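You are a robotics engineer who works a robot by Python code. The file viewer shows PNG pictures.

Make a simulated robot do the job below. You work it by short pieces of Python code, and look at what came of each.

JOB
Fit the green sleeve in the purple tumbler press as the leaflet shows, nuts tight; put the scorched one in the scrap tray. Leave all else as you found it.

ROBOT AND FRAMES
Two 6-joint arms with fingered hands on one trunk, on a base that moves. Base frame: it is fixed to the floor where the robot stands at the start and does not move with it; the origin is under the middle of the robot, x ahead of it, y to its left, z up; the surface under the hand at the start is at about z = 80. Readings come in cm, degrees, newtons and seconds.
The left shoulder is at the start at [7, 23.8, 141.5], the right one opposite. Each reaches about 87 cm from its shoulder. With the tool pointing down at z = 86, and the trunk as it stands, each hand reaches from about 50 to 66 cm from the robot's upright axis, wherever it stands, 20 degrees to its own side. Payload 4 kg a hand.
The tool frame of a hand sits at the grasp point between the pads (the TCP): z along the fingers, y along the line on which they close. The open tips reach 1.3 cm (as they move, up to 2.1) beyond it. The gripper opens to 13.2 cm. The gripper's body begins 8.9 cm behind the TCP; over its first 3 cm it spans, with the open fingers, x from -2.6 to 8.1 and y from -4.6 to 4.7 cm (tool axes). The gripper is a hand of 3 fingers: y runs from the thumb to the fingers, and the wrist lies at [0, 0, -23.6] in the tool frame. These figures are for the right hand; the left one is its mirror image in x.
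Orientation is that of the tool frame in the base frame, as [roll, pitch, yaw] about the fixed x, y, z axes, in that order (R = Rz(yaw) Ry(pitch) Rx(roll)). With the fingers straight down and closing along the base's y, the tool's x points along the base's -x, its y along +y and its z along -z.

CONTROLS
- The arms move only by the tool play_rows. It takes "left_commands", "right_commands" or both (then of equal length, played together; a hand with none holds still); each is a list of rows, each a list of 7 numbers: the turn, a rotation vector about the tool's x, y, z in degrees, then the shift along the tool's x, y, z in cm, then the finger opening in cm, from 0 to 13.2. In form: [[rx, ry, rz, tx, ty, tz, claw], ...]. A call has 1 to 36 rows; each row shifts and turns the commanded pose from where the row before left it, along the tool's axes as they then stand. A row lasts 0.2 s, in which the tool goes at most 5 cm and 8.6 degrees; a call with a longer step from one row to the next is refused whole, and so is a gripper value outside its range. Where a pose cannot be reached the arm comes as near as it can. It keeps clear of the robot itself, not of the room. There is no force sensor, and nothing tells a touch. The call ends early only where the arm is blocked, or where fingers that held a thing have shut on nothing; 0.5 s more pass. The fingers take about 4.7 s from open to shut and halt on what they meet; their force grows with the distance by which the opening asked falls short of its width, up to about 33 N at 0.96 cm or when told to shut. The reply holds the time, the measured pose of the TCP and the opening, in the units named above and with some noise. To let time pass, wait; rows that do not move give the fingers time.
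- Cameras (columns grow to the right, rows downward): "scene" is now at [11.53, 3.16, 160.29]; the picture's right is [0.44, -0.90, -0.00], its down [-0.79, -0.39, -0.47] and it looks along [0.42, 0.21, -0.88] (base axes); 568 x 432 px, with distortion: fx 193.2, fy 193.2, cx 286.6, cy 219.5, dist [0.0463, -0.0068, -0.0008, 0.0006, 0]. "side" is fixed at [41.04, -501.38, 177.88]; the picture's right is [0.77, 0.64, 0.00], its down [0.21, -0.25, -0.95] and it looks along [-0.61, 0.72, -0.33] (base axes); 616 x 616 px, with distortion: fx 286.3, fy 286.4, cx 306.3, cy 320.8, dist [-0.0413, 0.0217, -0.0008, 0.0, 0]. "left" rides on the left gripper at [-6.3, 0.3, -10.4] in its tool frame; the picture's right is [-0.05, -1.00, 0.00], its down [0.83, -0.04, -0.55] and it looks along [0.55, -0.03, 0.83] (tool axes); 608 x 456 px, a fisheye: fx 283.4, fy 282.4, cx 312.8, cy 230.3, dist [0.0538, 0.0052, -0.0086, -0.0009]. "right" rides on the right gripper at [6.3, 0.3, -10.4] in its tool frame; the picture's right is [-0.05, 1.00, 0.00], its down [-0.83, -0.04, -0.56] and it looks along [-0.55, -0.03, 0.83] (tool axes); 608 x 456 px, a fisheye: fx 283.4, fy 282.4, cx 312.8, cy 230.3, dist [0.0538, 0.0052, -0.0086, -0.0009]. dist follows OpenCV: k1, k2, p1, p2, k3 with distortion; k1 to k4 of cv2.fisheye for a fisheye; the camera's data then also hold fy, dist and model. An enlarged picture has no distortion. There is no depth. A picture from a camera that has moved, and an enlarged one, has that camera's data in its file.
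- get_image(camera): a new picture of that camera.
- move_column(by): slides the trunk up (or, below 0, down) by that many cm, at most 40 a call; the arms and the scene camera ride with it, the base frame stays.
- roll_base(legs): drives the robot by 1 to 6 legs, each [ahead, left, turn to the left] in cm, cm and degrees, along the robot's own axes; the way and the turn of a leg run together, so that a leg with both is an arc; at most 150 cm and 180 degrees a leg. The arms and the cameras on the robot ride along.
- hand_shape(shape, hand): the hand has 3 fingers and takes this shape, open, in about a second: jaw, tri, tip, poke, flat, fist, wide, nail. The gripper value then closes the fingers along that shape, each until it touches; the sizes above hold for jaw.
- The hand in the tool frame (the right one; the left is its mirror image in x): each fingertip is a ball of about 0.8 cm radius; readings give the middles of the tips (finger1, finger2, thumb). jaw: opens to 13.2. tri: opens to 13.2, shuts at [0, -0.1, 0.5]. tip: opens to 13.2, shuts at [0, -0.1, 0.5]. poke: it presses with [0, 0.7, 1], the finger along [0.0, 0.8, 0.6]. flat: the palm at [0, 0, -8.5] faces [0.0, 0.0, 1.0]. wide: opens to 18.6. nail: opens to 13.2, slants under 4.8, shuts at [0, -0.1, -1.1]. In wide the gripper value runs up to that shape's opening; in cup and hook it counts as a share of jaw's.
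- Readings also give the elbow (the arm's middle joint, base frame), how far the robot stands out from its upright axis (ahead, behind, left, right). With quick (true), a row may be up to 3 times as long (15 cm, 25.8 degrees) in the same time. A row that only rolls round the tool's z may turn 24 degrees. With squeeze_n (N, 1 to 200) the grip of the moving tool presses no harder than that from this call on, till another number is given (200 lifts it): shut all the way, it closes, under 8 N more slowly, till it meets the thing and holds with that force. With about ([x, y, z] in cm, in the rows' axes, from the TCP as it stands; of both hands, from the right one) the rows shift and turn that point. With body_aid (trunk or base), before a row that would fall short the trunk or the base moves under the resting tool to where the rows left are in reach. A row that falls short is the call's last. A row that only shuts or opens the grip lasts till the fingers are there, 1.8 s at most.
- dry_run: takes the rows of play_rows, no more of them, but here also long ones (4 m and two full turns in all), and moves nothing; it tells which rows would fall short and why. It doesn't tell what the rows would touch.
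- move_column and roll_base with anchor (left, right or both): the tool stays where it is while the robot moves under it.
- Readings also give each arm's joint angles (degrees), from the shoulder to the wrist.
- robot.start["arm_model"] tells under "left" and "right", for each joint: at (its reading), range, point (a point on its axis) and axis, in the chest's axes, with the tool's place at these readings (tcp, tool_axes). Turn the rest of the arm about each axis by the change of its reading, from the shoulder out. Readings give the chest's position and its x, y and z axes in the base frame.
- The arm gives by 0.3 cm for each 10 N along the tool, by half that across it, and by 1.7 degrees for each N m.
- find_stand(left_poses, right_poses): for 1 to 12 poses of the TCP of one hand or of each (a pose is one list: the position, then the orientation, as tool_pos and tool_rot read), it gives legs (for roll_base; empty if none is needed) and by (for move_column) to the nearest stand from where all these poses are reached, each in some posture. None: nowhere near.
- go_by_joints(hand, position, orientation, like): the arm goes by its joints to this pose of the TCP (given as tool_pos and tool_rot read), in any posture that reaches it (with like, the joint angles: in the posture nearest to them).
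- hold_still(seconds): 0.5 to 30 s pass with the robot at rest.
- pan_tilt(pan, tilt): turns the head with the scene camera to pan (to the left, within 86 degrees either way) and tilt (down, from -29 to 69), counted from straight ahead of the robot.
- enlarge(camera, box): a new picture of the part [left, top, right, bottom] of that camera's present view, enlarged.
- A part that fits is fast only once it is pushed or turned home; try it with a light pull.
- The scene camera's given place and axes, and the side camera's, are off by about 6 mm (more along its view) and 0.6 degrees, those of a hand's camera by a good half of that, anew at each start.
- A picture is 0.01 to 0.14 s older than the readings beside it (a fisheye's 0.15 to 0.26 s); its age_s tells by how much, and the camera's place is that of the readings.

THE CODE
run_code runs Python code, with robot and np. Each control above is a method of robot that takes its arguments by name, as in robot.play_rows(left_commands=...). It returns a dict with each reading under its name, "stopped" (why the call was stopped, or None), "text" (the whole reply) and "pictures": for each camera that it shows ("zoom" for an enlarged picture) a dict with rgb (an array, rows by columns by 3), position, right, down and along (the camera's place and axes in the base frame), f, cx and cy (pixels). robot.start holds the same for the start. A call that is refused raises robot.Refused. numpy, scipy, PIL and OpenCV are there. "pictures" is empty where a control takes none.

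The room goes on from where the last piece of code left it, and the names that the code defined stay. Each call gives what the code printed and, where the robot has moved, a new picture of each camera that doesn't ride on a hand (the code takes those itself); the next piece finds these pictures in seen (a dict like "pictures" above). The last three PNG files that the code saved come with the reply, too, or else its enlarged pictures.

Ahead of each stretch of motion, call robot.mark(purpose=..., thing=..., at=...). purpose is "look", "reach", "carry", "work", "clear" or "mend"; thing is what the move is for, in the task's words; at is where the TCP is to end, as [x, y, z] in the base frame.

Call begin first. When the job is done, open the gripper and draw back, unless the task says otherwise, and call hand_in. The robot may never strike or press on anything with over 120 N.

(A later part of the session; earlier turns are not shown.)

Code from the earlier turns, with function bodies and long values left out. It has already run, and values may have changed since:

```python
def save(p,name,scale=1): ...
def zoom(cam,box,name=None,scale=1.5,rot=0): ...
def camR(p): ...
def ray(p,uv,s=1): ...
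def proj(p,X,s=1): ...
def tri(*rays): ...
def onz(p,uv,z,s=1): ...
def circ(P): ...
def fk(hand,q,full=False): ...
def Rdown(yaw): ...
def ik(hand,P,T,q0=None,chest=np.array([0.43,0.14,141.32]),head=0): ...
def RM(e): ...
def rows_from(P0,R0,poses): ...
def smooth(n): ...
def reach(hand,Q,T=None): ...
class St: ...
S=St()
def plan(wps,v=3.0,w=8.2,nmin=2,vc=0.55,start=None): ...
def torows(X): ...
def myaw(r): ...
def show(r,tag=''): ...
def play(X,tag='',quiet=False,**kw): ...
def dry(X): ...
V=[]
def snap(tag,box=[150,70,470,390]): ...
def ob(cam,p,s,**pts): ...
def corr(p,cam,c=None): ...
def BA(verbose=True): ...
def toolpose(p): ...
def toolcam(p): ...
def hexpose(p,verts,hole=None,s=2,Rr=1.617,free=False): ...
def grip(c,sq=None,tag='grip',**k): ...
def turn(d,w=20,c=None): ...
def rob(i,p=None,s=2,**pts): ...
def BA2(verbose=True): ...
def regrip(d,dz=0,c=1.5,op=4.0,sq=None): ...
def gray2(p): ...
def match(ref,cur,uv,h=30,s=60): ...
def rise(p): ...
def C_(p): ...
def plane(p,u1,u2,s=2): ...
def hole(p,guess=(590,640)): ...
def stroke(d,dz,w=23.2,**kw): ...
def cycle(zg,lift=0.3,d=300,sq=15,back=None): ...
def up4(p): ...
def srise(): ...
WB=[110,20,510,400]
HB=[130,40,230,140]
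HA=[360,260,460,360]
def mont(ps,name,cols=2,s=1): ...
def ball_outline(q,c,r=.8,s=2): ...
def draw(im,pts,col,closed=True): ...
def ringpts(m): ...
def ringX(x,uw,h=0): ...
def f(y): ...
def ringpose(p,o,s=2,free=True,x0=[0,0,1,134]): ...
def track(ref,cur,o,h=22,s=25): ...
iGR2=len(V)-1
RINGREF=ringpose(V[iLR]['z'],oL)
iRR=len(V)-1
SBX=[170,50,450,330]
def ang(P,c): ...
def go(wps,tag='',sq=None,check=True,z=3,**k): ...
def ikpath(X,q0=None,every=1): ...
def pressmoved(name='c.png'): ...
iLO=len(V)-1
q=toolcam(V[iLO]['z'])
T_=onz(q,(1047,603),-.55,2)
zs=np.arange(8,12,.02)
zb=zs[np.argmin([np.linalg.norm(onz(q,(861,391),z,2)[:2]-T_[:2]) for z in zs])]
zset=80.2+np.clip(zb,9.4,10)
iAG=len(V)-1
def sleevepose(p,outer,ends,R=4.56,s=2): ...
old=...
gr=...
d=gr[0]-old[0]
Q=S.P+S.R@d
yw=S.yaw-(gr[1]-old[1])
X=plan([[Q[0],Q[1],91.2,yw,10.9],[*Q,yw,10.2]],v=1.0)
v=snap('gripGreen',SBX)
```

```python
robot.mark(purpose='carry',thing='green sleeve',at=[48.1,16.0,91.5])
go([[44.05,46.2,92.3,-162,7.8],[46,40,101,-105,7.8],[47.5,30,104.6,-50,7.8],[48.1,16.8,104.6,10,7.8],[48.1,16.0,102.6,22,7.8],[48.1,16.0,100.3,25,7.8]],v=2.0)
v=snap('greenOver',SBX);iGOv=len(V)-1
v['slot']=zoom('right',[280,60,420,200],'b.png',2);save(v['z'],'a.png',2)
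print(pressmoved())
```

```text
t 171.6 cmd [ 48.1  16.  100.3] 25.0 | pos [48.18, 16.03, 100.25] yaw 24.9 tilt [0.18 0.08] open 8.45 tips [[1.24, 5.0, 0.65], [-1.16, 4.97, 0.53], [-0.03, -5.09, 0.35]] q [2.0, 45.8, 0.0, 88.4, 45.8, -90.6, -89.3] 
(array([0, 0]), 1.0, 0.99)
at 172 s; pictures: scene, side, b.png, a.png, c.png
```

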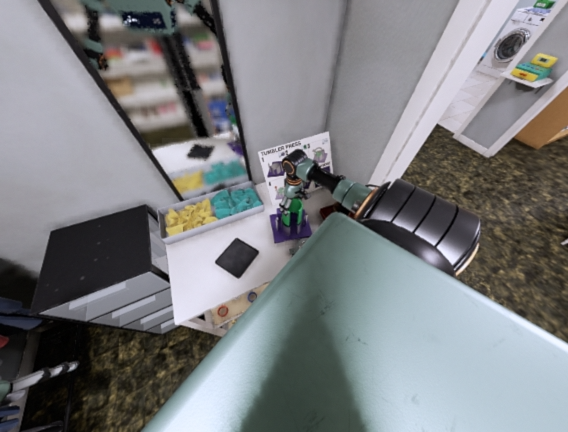

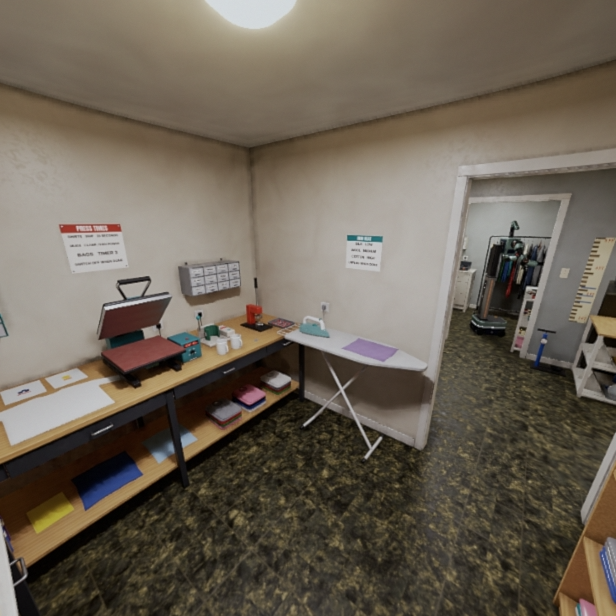

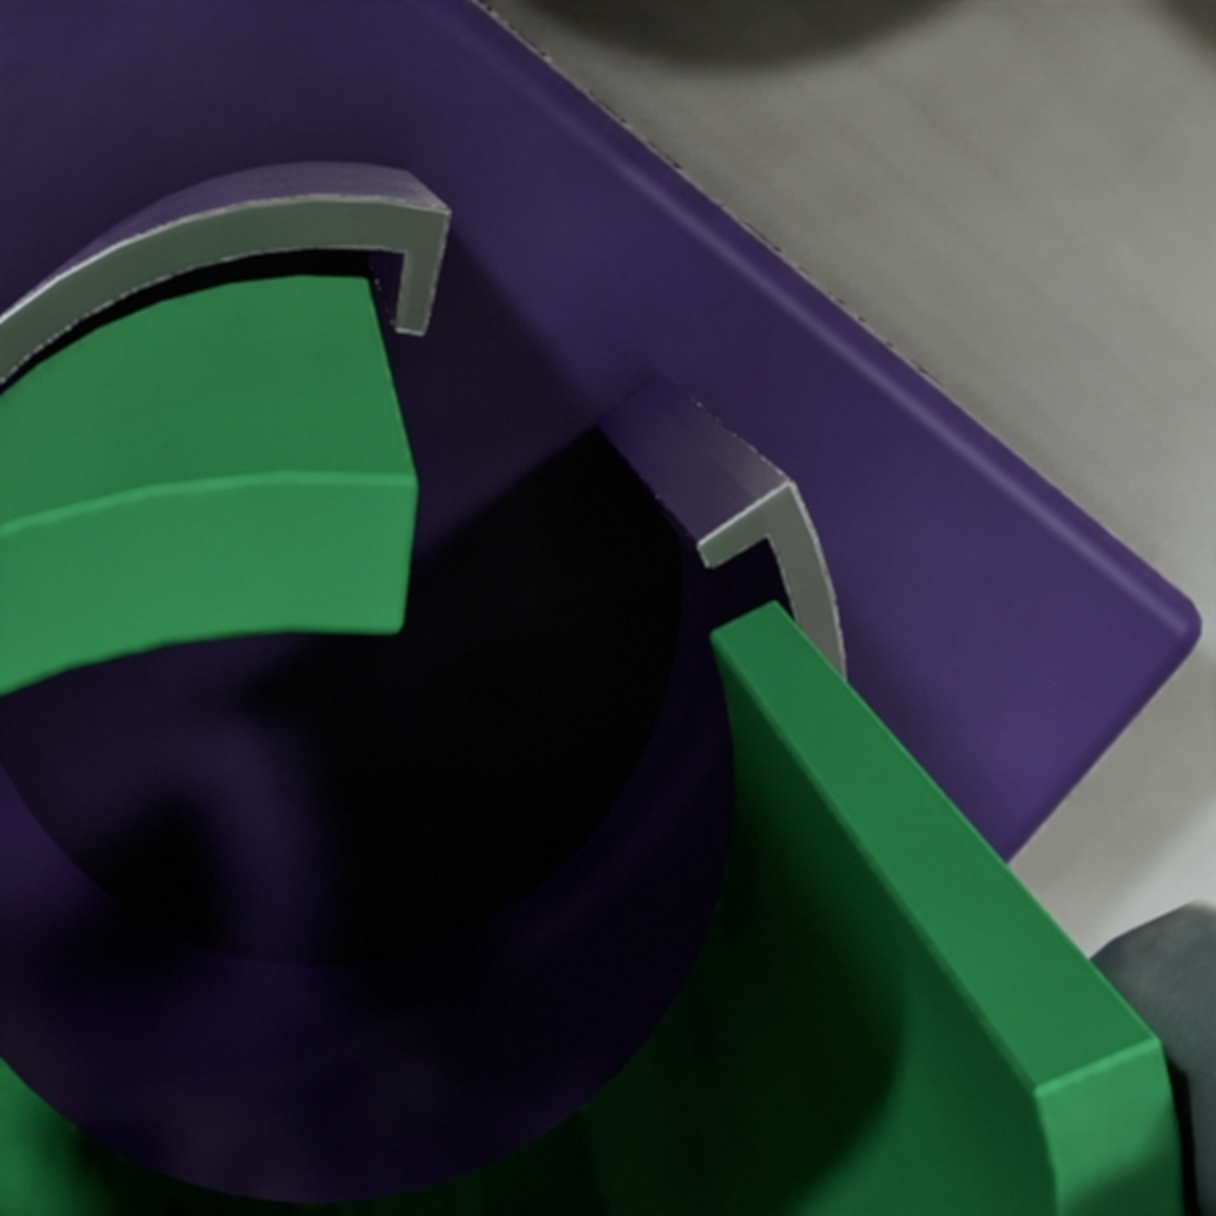

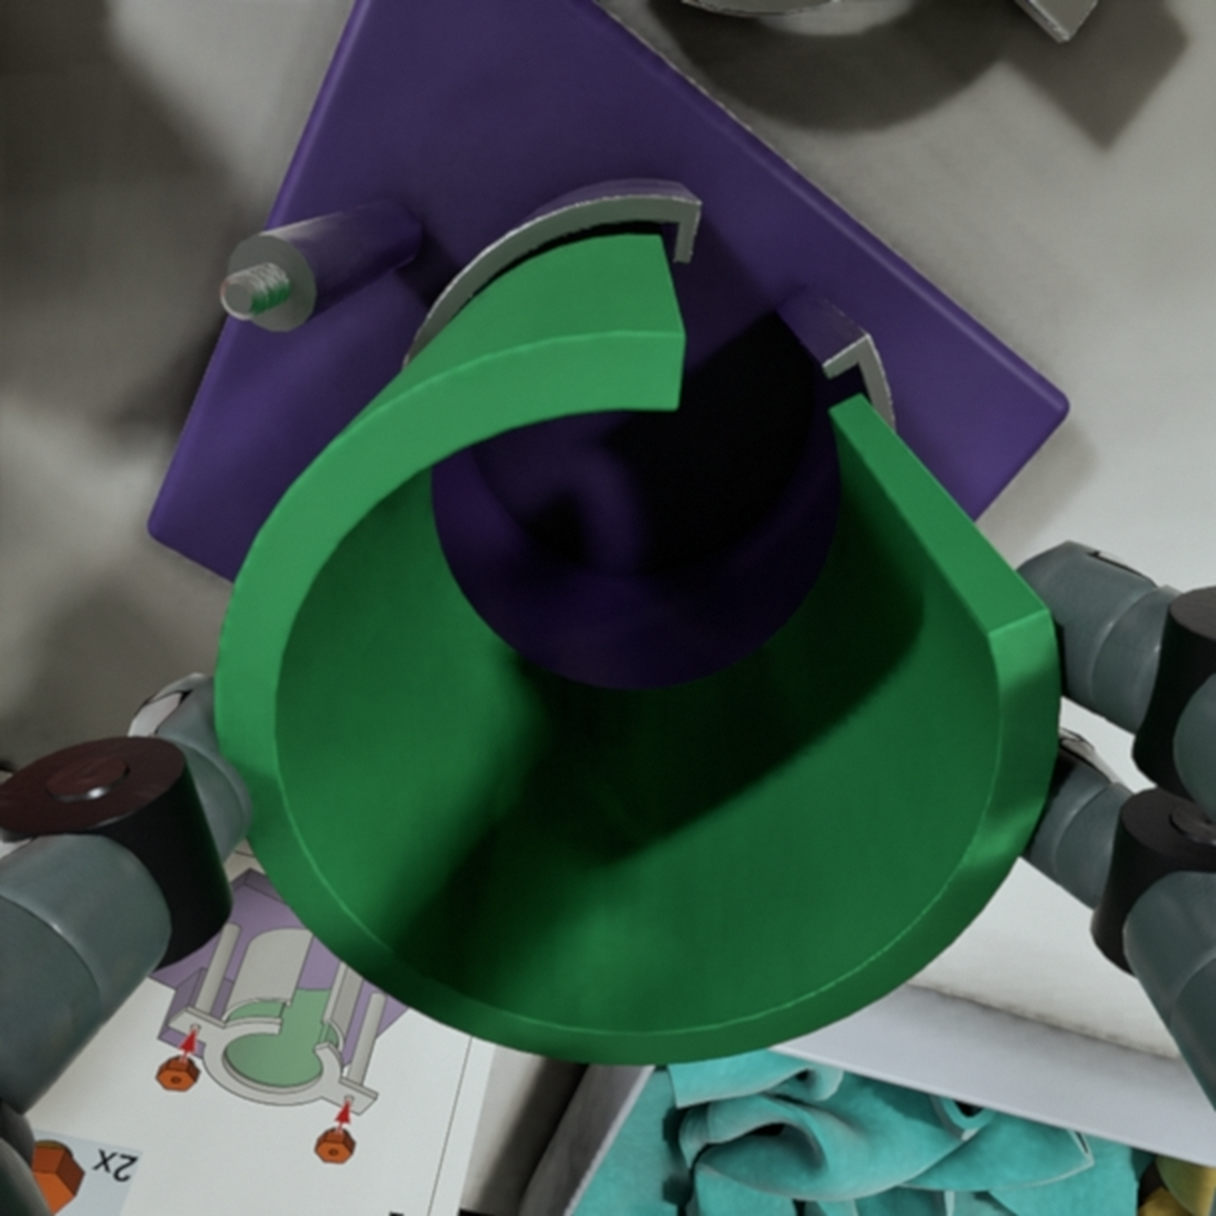

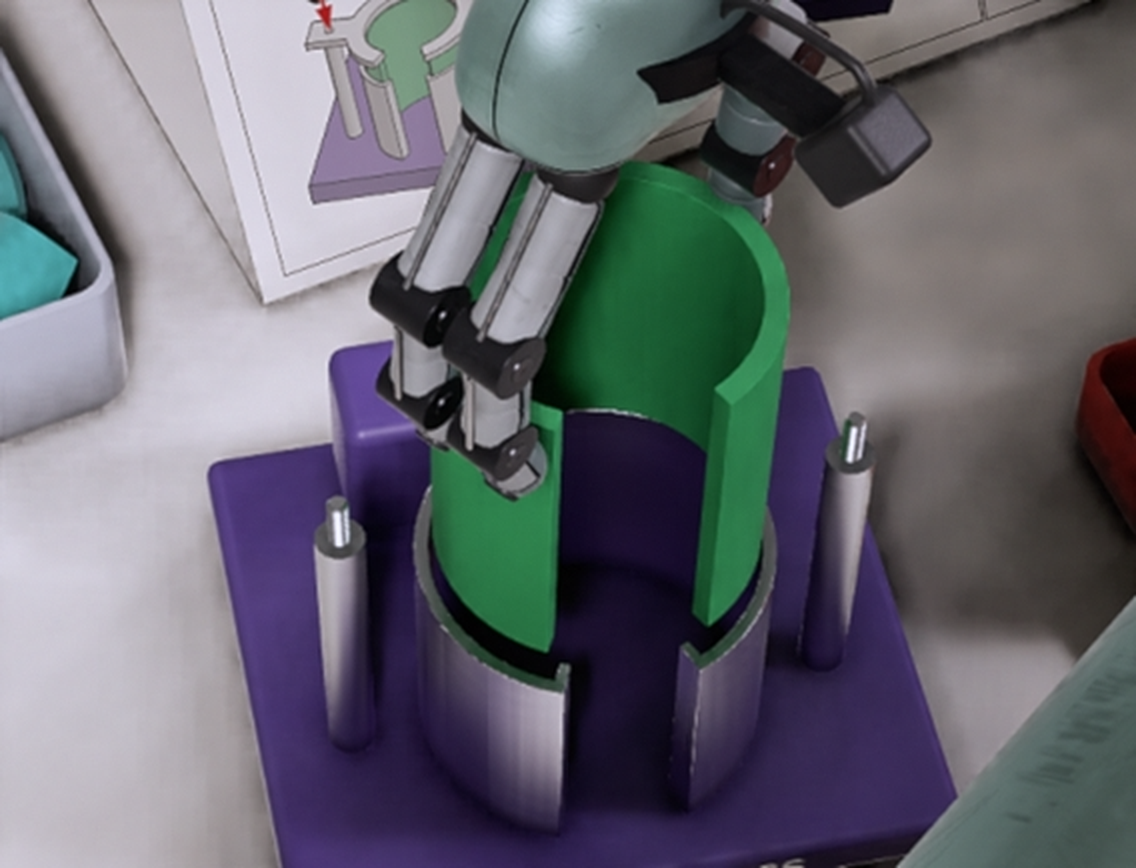

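```python
go([[48.03,16.04,99.9,25,7.8],[48.03,16.04,98.3,25,7.8]],v=.45,z=2)
v=snap('greenIn1',SBX)
a=match(gray2(V[iGOv]['z']),gray2(v['z']),(680,405),22,25);print(a,pressmoved())
save(v['z'],'a.png',1.5)
assert np.abs(a[0]).max()<=4 and S.last['right_tool_pos'][2]<98.65
go([[48.07,16.03,92.6,25,7.8]],v=1.0,z=0)
robot.mark(purpose='work',thing='green sleeve',at=[48.07,16.03,91.3])
go([[48.07,16.03,91.3,25,7.8]],v=.45,z=2)
v=snap('greenHome',SBX);save(v['z'],'a.png',2);print(pressmoved())
```

```text
t 173.3 cmd [48.03 16.04 98.3 ] 25.0 | pos [48.13, 16.05, 98.52] yaw 24.9 tilt [0.18 0.08] open 8.45 tips [[1.24, 5.0, 0.65], [-1.16, 4.97, 0.53], [-0.03, -5.09, 0.35]] q [2.2, 43.6, 0.0, 85.9, 43.5, -89.0, -91.0] 
(array([0, 0]), 1.0) (array([0, 0]), 1.0, 0.99)
 t 175.0 cmd [48.07 16.03 92.6 ] 25.0 | pos [48.1, 16.06, 92.7] yaw 24.9 tilt [0.14 0.17] open 8.45 tips [[1.24, 5.0, 0.65], [-1.16, 4.97, 0.53], [-0.03, -5.09, 0.35]] q [4.4, 37.0, 0.0, 75.8, 37.4, -82.8, -96.7] 
 t 176.3 cmd [48.07 16.03 91.3 ] 25.0 | pos [48.18, 16.1, 91.65] yaw 24.9 tilt [0.31 0.04] open 8.44 tips [[1.24, 5.0, 0.65], [-1.16, 4.97, 0.53], [-0.03, -5.09, 0.35]] q [4.9, 35.8, 0.0, 73.6, 36.0, -81.3, -97.8] 
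(array([0, 0]), 1.0, 0.99)
at 176 s; pictures: scene, side, a.png, c.png
```

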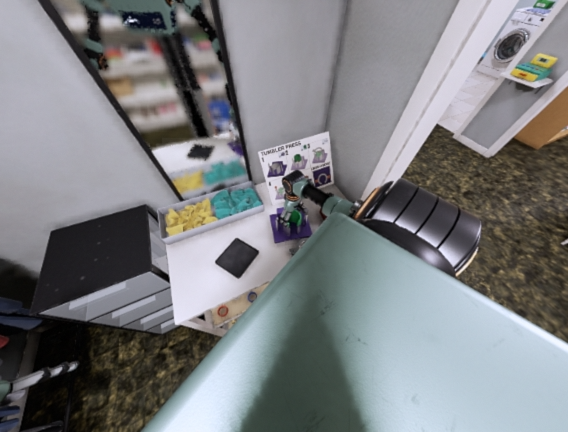

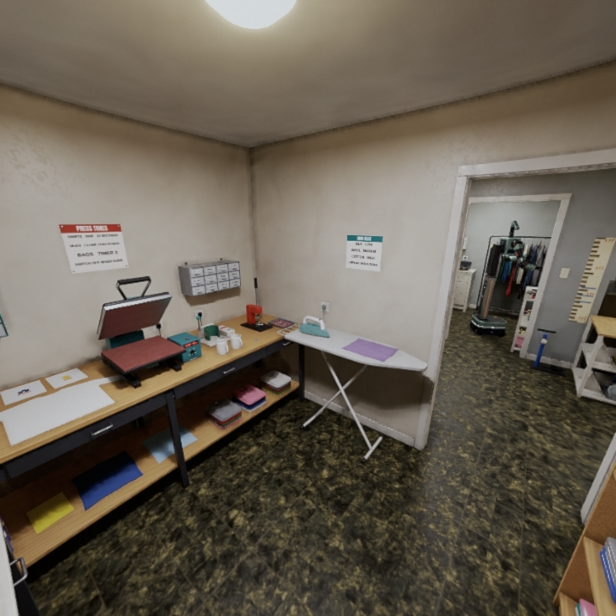

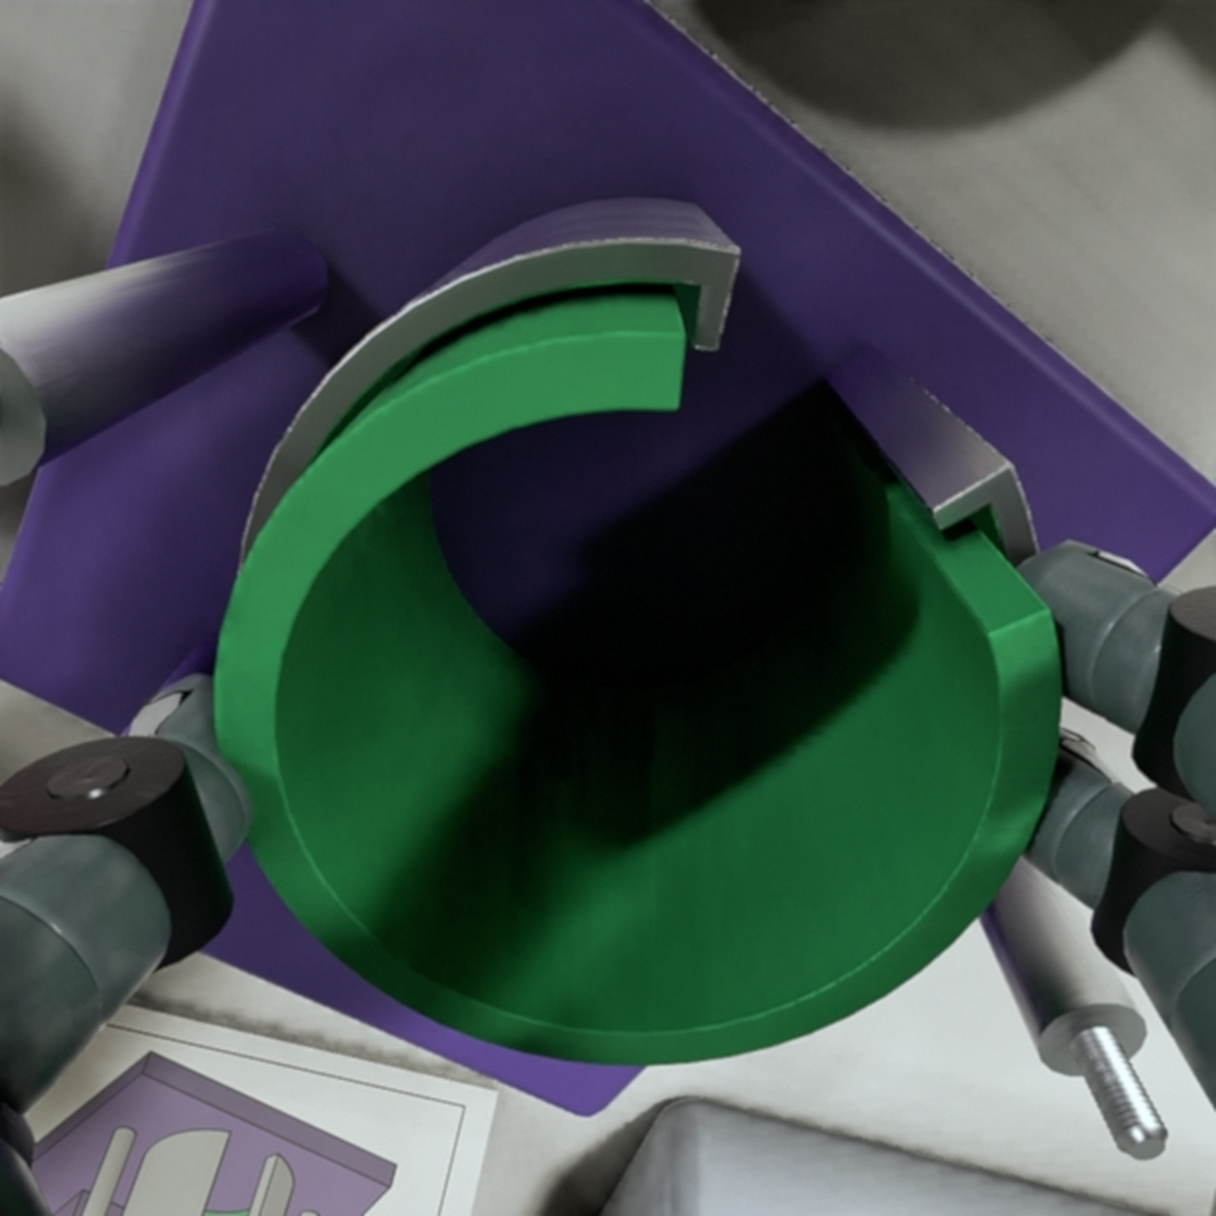

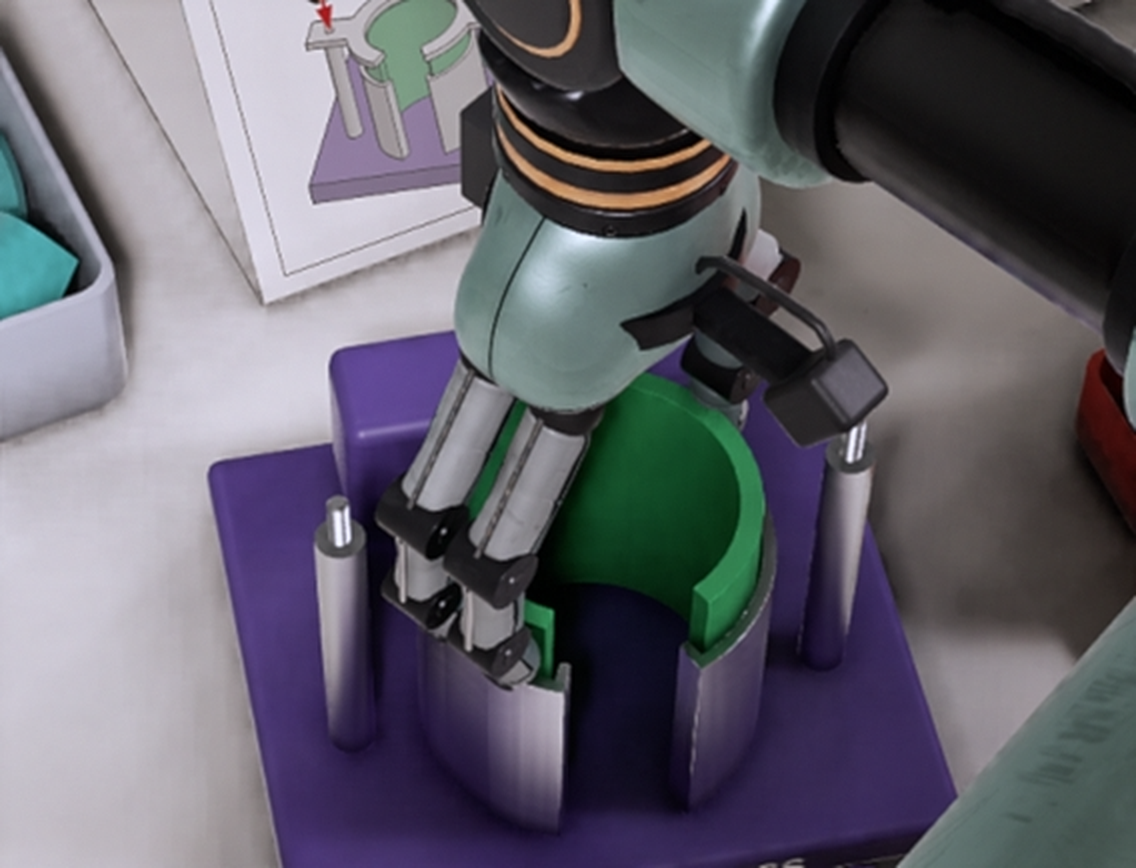

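```python
oR=dict(rtf=(197,223),rtb=(137,394),rtfi=(429,411),rtbi=(349,541),ro=(738,349),ri=(704,451),li=(835,578),lo=(920,543),ltfi=(863,752),ltf=(948,828),ltb=(858,883),ltbi=(768,822))
rr_=ringpose(V[iRR]['z'],oR);print(rr_,RINGREF)
Q=np.array([34.32,13.42,82.5])+Rdown(32)@(rr_[0][:3]-RINGREF[0][:3]);print(Q)
robot.mark(purpose='clear',thing='green sleeve',at=[48.07,16.03,96.5])
play([[48.07,16.03,91.45,25,9.3],[48.07,16.03,91.45,25,10.5]],quiet=True)
robot.mark(purpose='reach',thing='clamp ring',at=[float(x) for x in Q])
go([[48.07,16.03,94,25,10.6],[46.5,15.8,96.6,26,11],[39,14.5,96,29,11.8],[35,13.6,92,31,12.3],[Q[0],Q[1],85,32,12.5]],v=2.3,z=2)
v=snap('aboveRing3',WB);save(v['z'],'a.png',2)
print(pressmoved())
```

```text
(array([ -0.14,   0.14,   0.19, 133.28,   0.64,  -0.15]), 1.4) (array([ -0.08,   0.12,   0.32, 133.34,   0.48,   0.5 ]), 1.6)
[34.36 13.47 82.63]
 t 180.5 cmd [34.36 13.47 85.  ] 32.0 | pos [34.35, 13.51, 85.13] yaw 31.9 tilt [-0.22 -0.02] open 12.38 tips [[1.23, 7.04, 0.54], [-1.22, 7.07, 0.6], [0.01, -7.08, 0.39]] q [-20.5, 37.1, 0.0, 88.0, 37.6, -68.0, -96.5] 
(array([0, 0]), 1.0, 1.0)
at 181 s; pictures: scene, side, a.png, c.png
```

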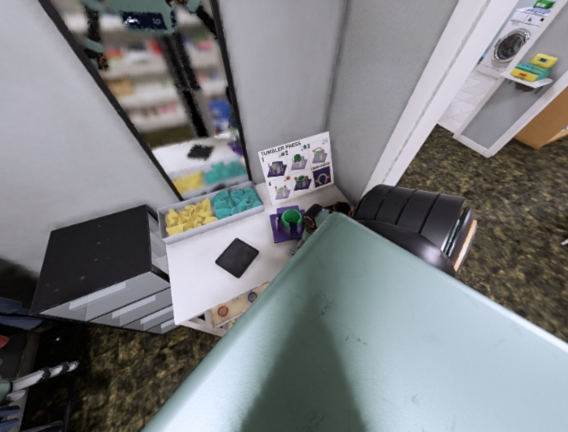

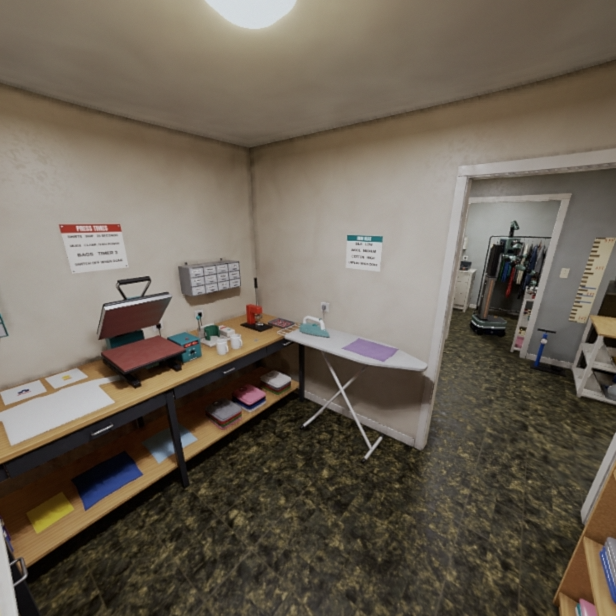

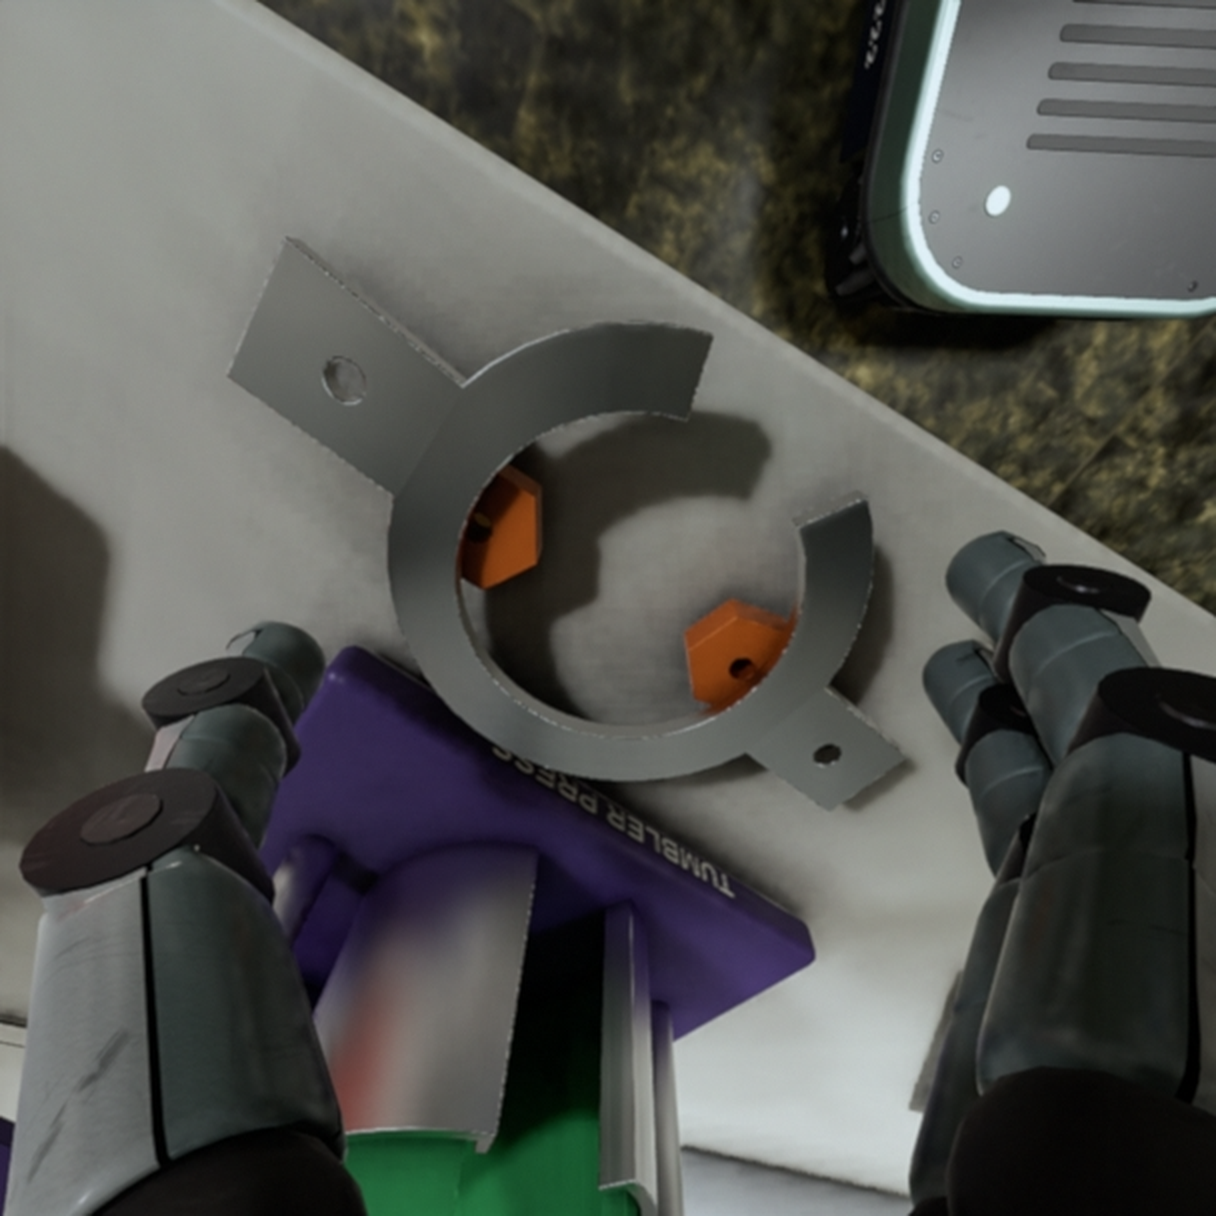

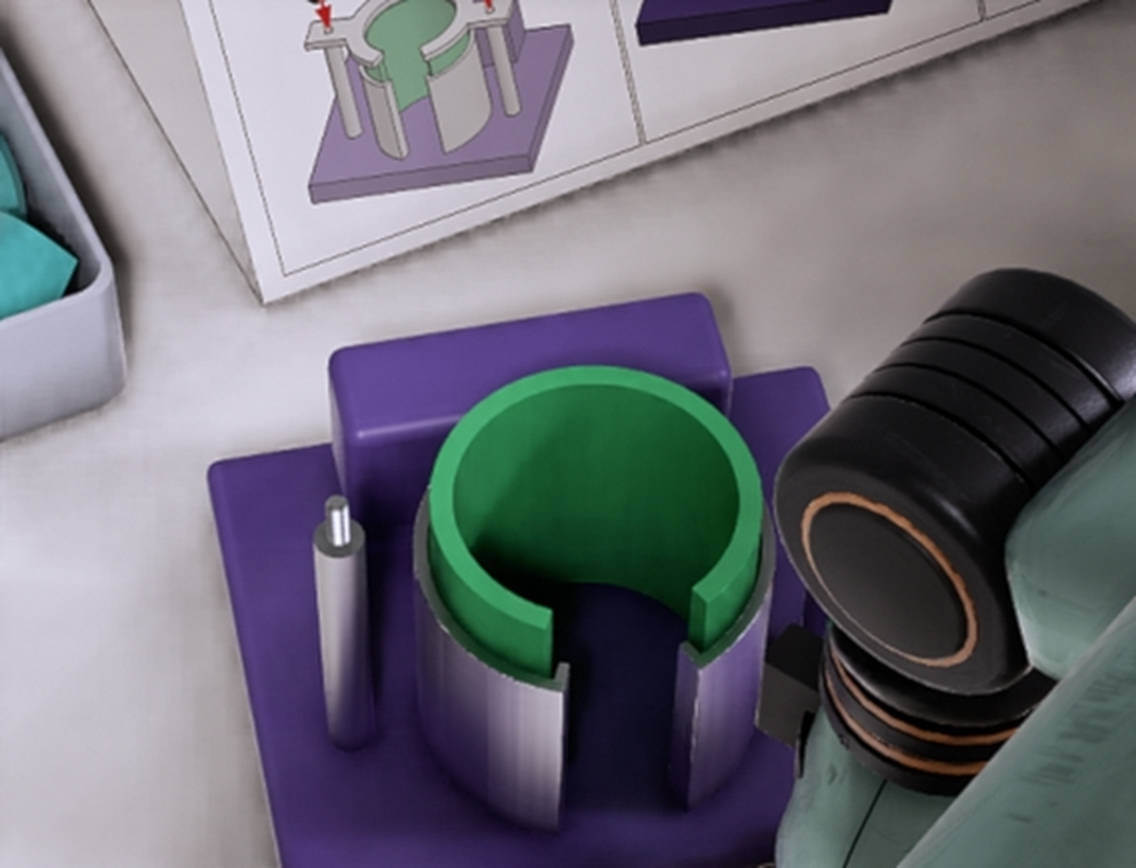

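```python
rp4=ringpose(V[-1]['z'],dict(rtf=(286,238),rtb=(228,374),rtfi=(464,388),rtbi=(393,495),ro=(714,335),ri=(687,421),li=(801,531),lo=(866,500),ltfi=(828,690),ltb=(826,811),ltbi=(747,754)));print(rp4)
Q=S.P+S.R@(rp4[0][:3]-[-.08,.1,.28]);print(Q);assert np.linalg.norm(Q-[34.36,13.47,82.6])<.35
X=plan([[*Q,32,12.1]],v=1.0)
play(np.vstack([X,[*Q,32,11.7],[*Q,32,9.8]]),squeeze_n=14)
robot.mark(purpose='carry',thing='clamp ring',at=[48.1,16.07,93.0])
go([[Q[0],Q[1],84.2,32,9.8]],v=.6,z=1)
v=snap('liftRing3',WB);save(v['z'],'a.png',2)
```

```text
(array([ -0.11,   0.09,   2.79, 133.33,   0.36,  -0.21]), 1.5)
[34.39 13.48 82.49]
 t 183.1 cmd [34.39 13.48 82.49] 32.0 | pos [34.45, 13.51, 82.68] yaw 31.8 tilt [-0.25 -0.16] open 10.98 tips [[1.13, 6.19, 0.67], [-1.19, 6.09, 0.56], [-0.02, -6.11, 0.54]] q [-17.8, 33.6, 0.0, 81.9, 35.3, -65.7, -100.0] 
 t 184.4 cmd [34.39 13.48 84.2 ] 32.0 | pos [34.46, 13.55, 84.4] yaw 31.8 tilt [-0.31 -0.07] open 10.92 tips [[1.13, 6.19, 0.67], [-1.19, 6.09, 0.56], [-0.02, -6.11, 0.54]] q [-19.8, 36.0, 0.0, 86.3, 36.8, -67.4, -97.4]
at 184 s; pictures: scene, side, a.png
```

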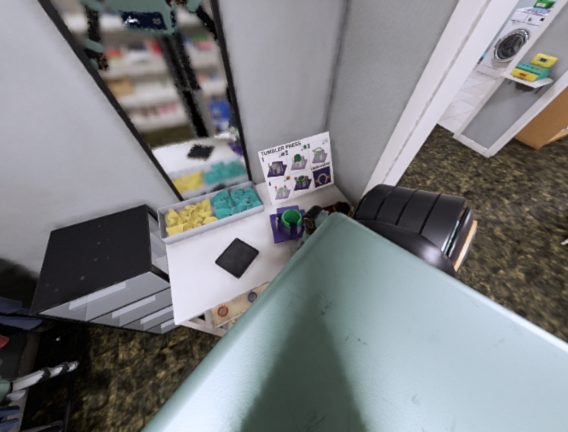

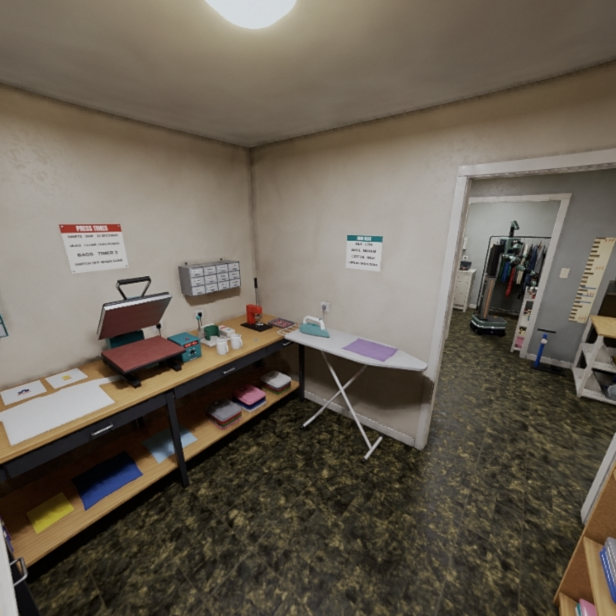

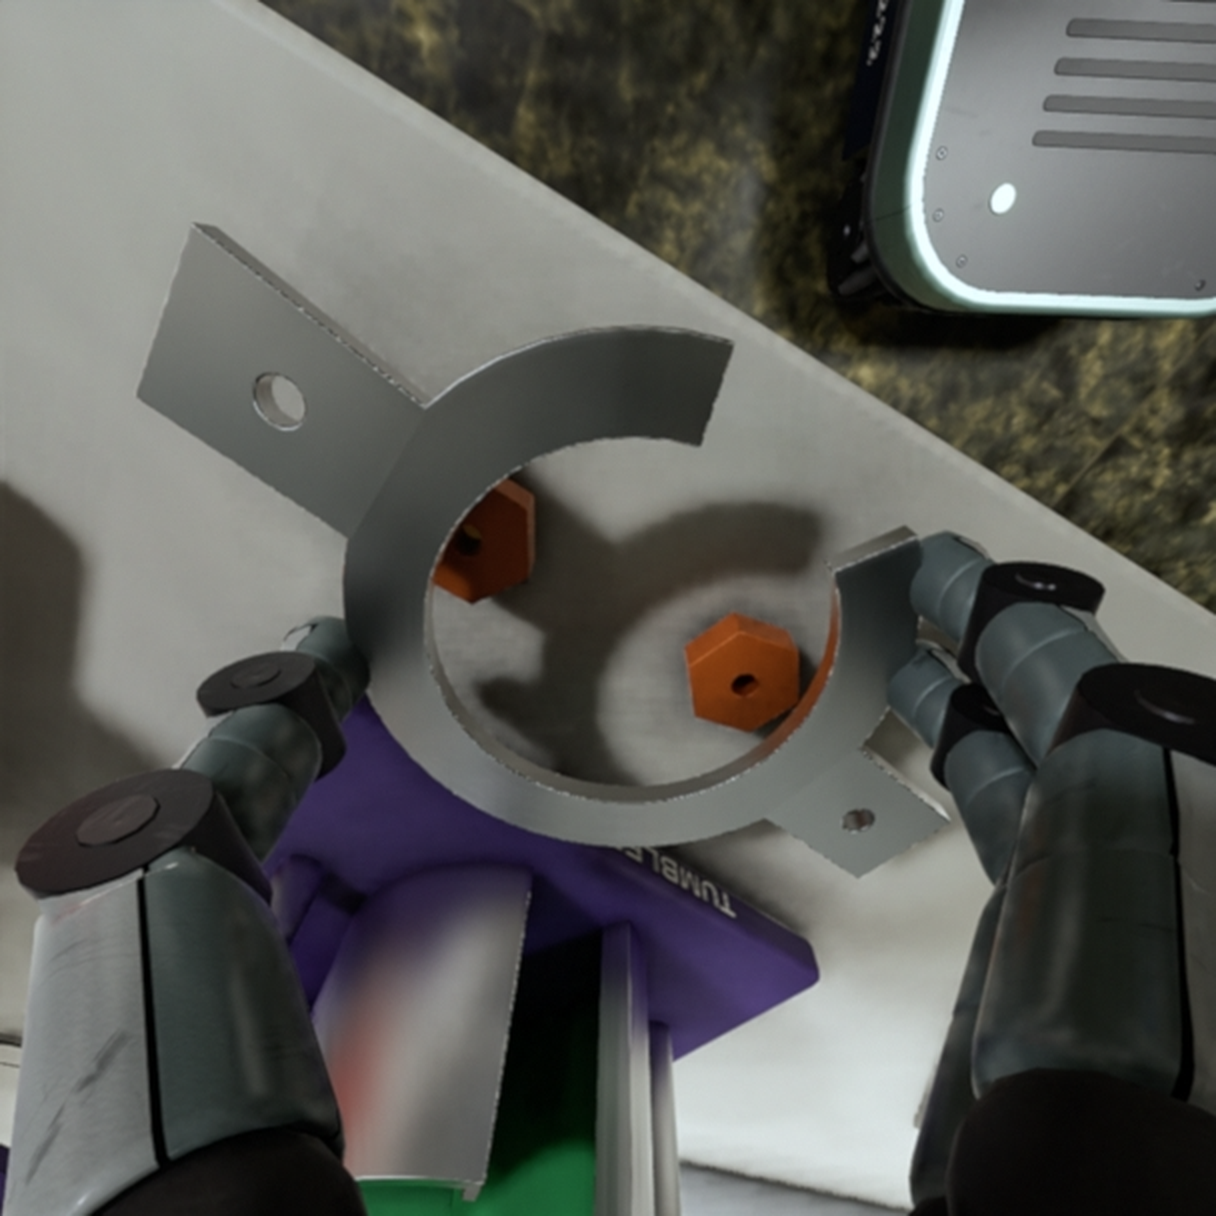

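```python
iLR3=len(V)-1
go([[35,13.8,93.5,32,9.8],[40,14.7,96.8,32,9.8],[47.3,15.95,96.8,32,9.8],[48.1,16.07,95.2,32,9.8]],v=2.0)
v=snap('ringOver',WB);save(v['z'],'a.png',2);iRO=len(V)-1
v['hB']=zoom('right',HB);v['hA']=zoom('right',HA)
mont([V[iGR2]['hB'],V[iGR2]['hA'],v['hB'],v['hA']],'b.png')
print(pressmoved())
```

```text
t 188.0 cmd [48.1  16.07 95.2 ] 32.0 | pos [48.2, 16.02, 95.37] yaw 31.9 tilt [-0.31 -0.07] open 10.92 tips [[1.13, 6.19, 0.67], [-1.19, 6.09, 0.56], [-0.02, -6.11, 0.54]] q [3.6, 39.6, 0.0, 80.5, 39.6, -86.4, -101.2] 
(array([0, 0]), 1.0, 0.99)
at 188 s; pictures: scene, side, a.png, b.png, c.png
```

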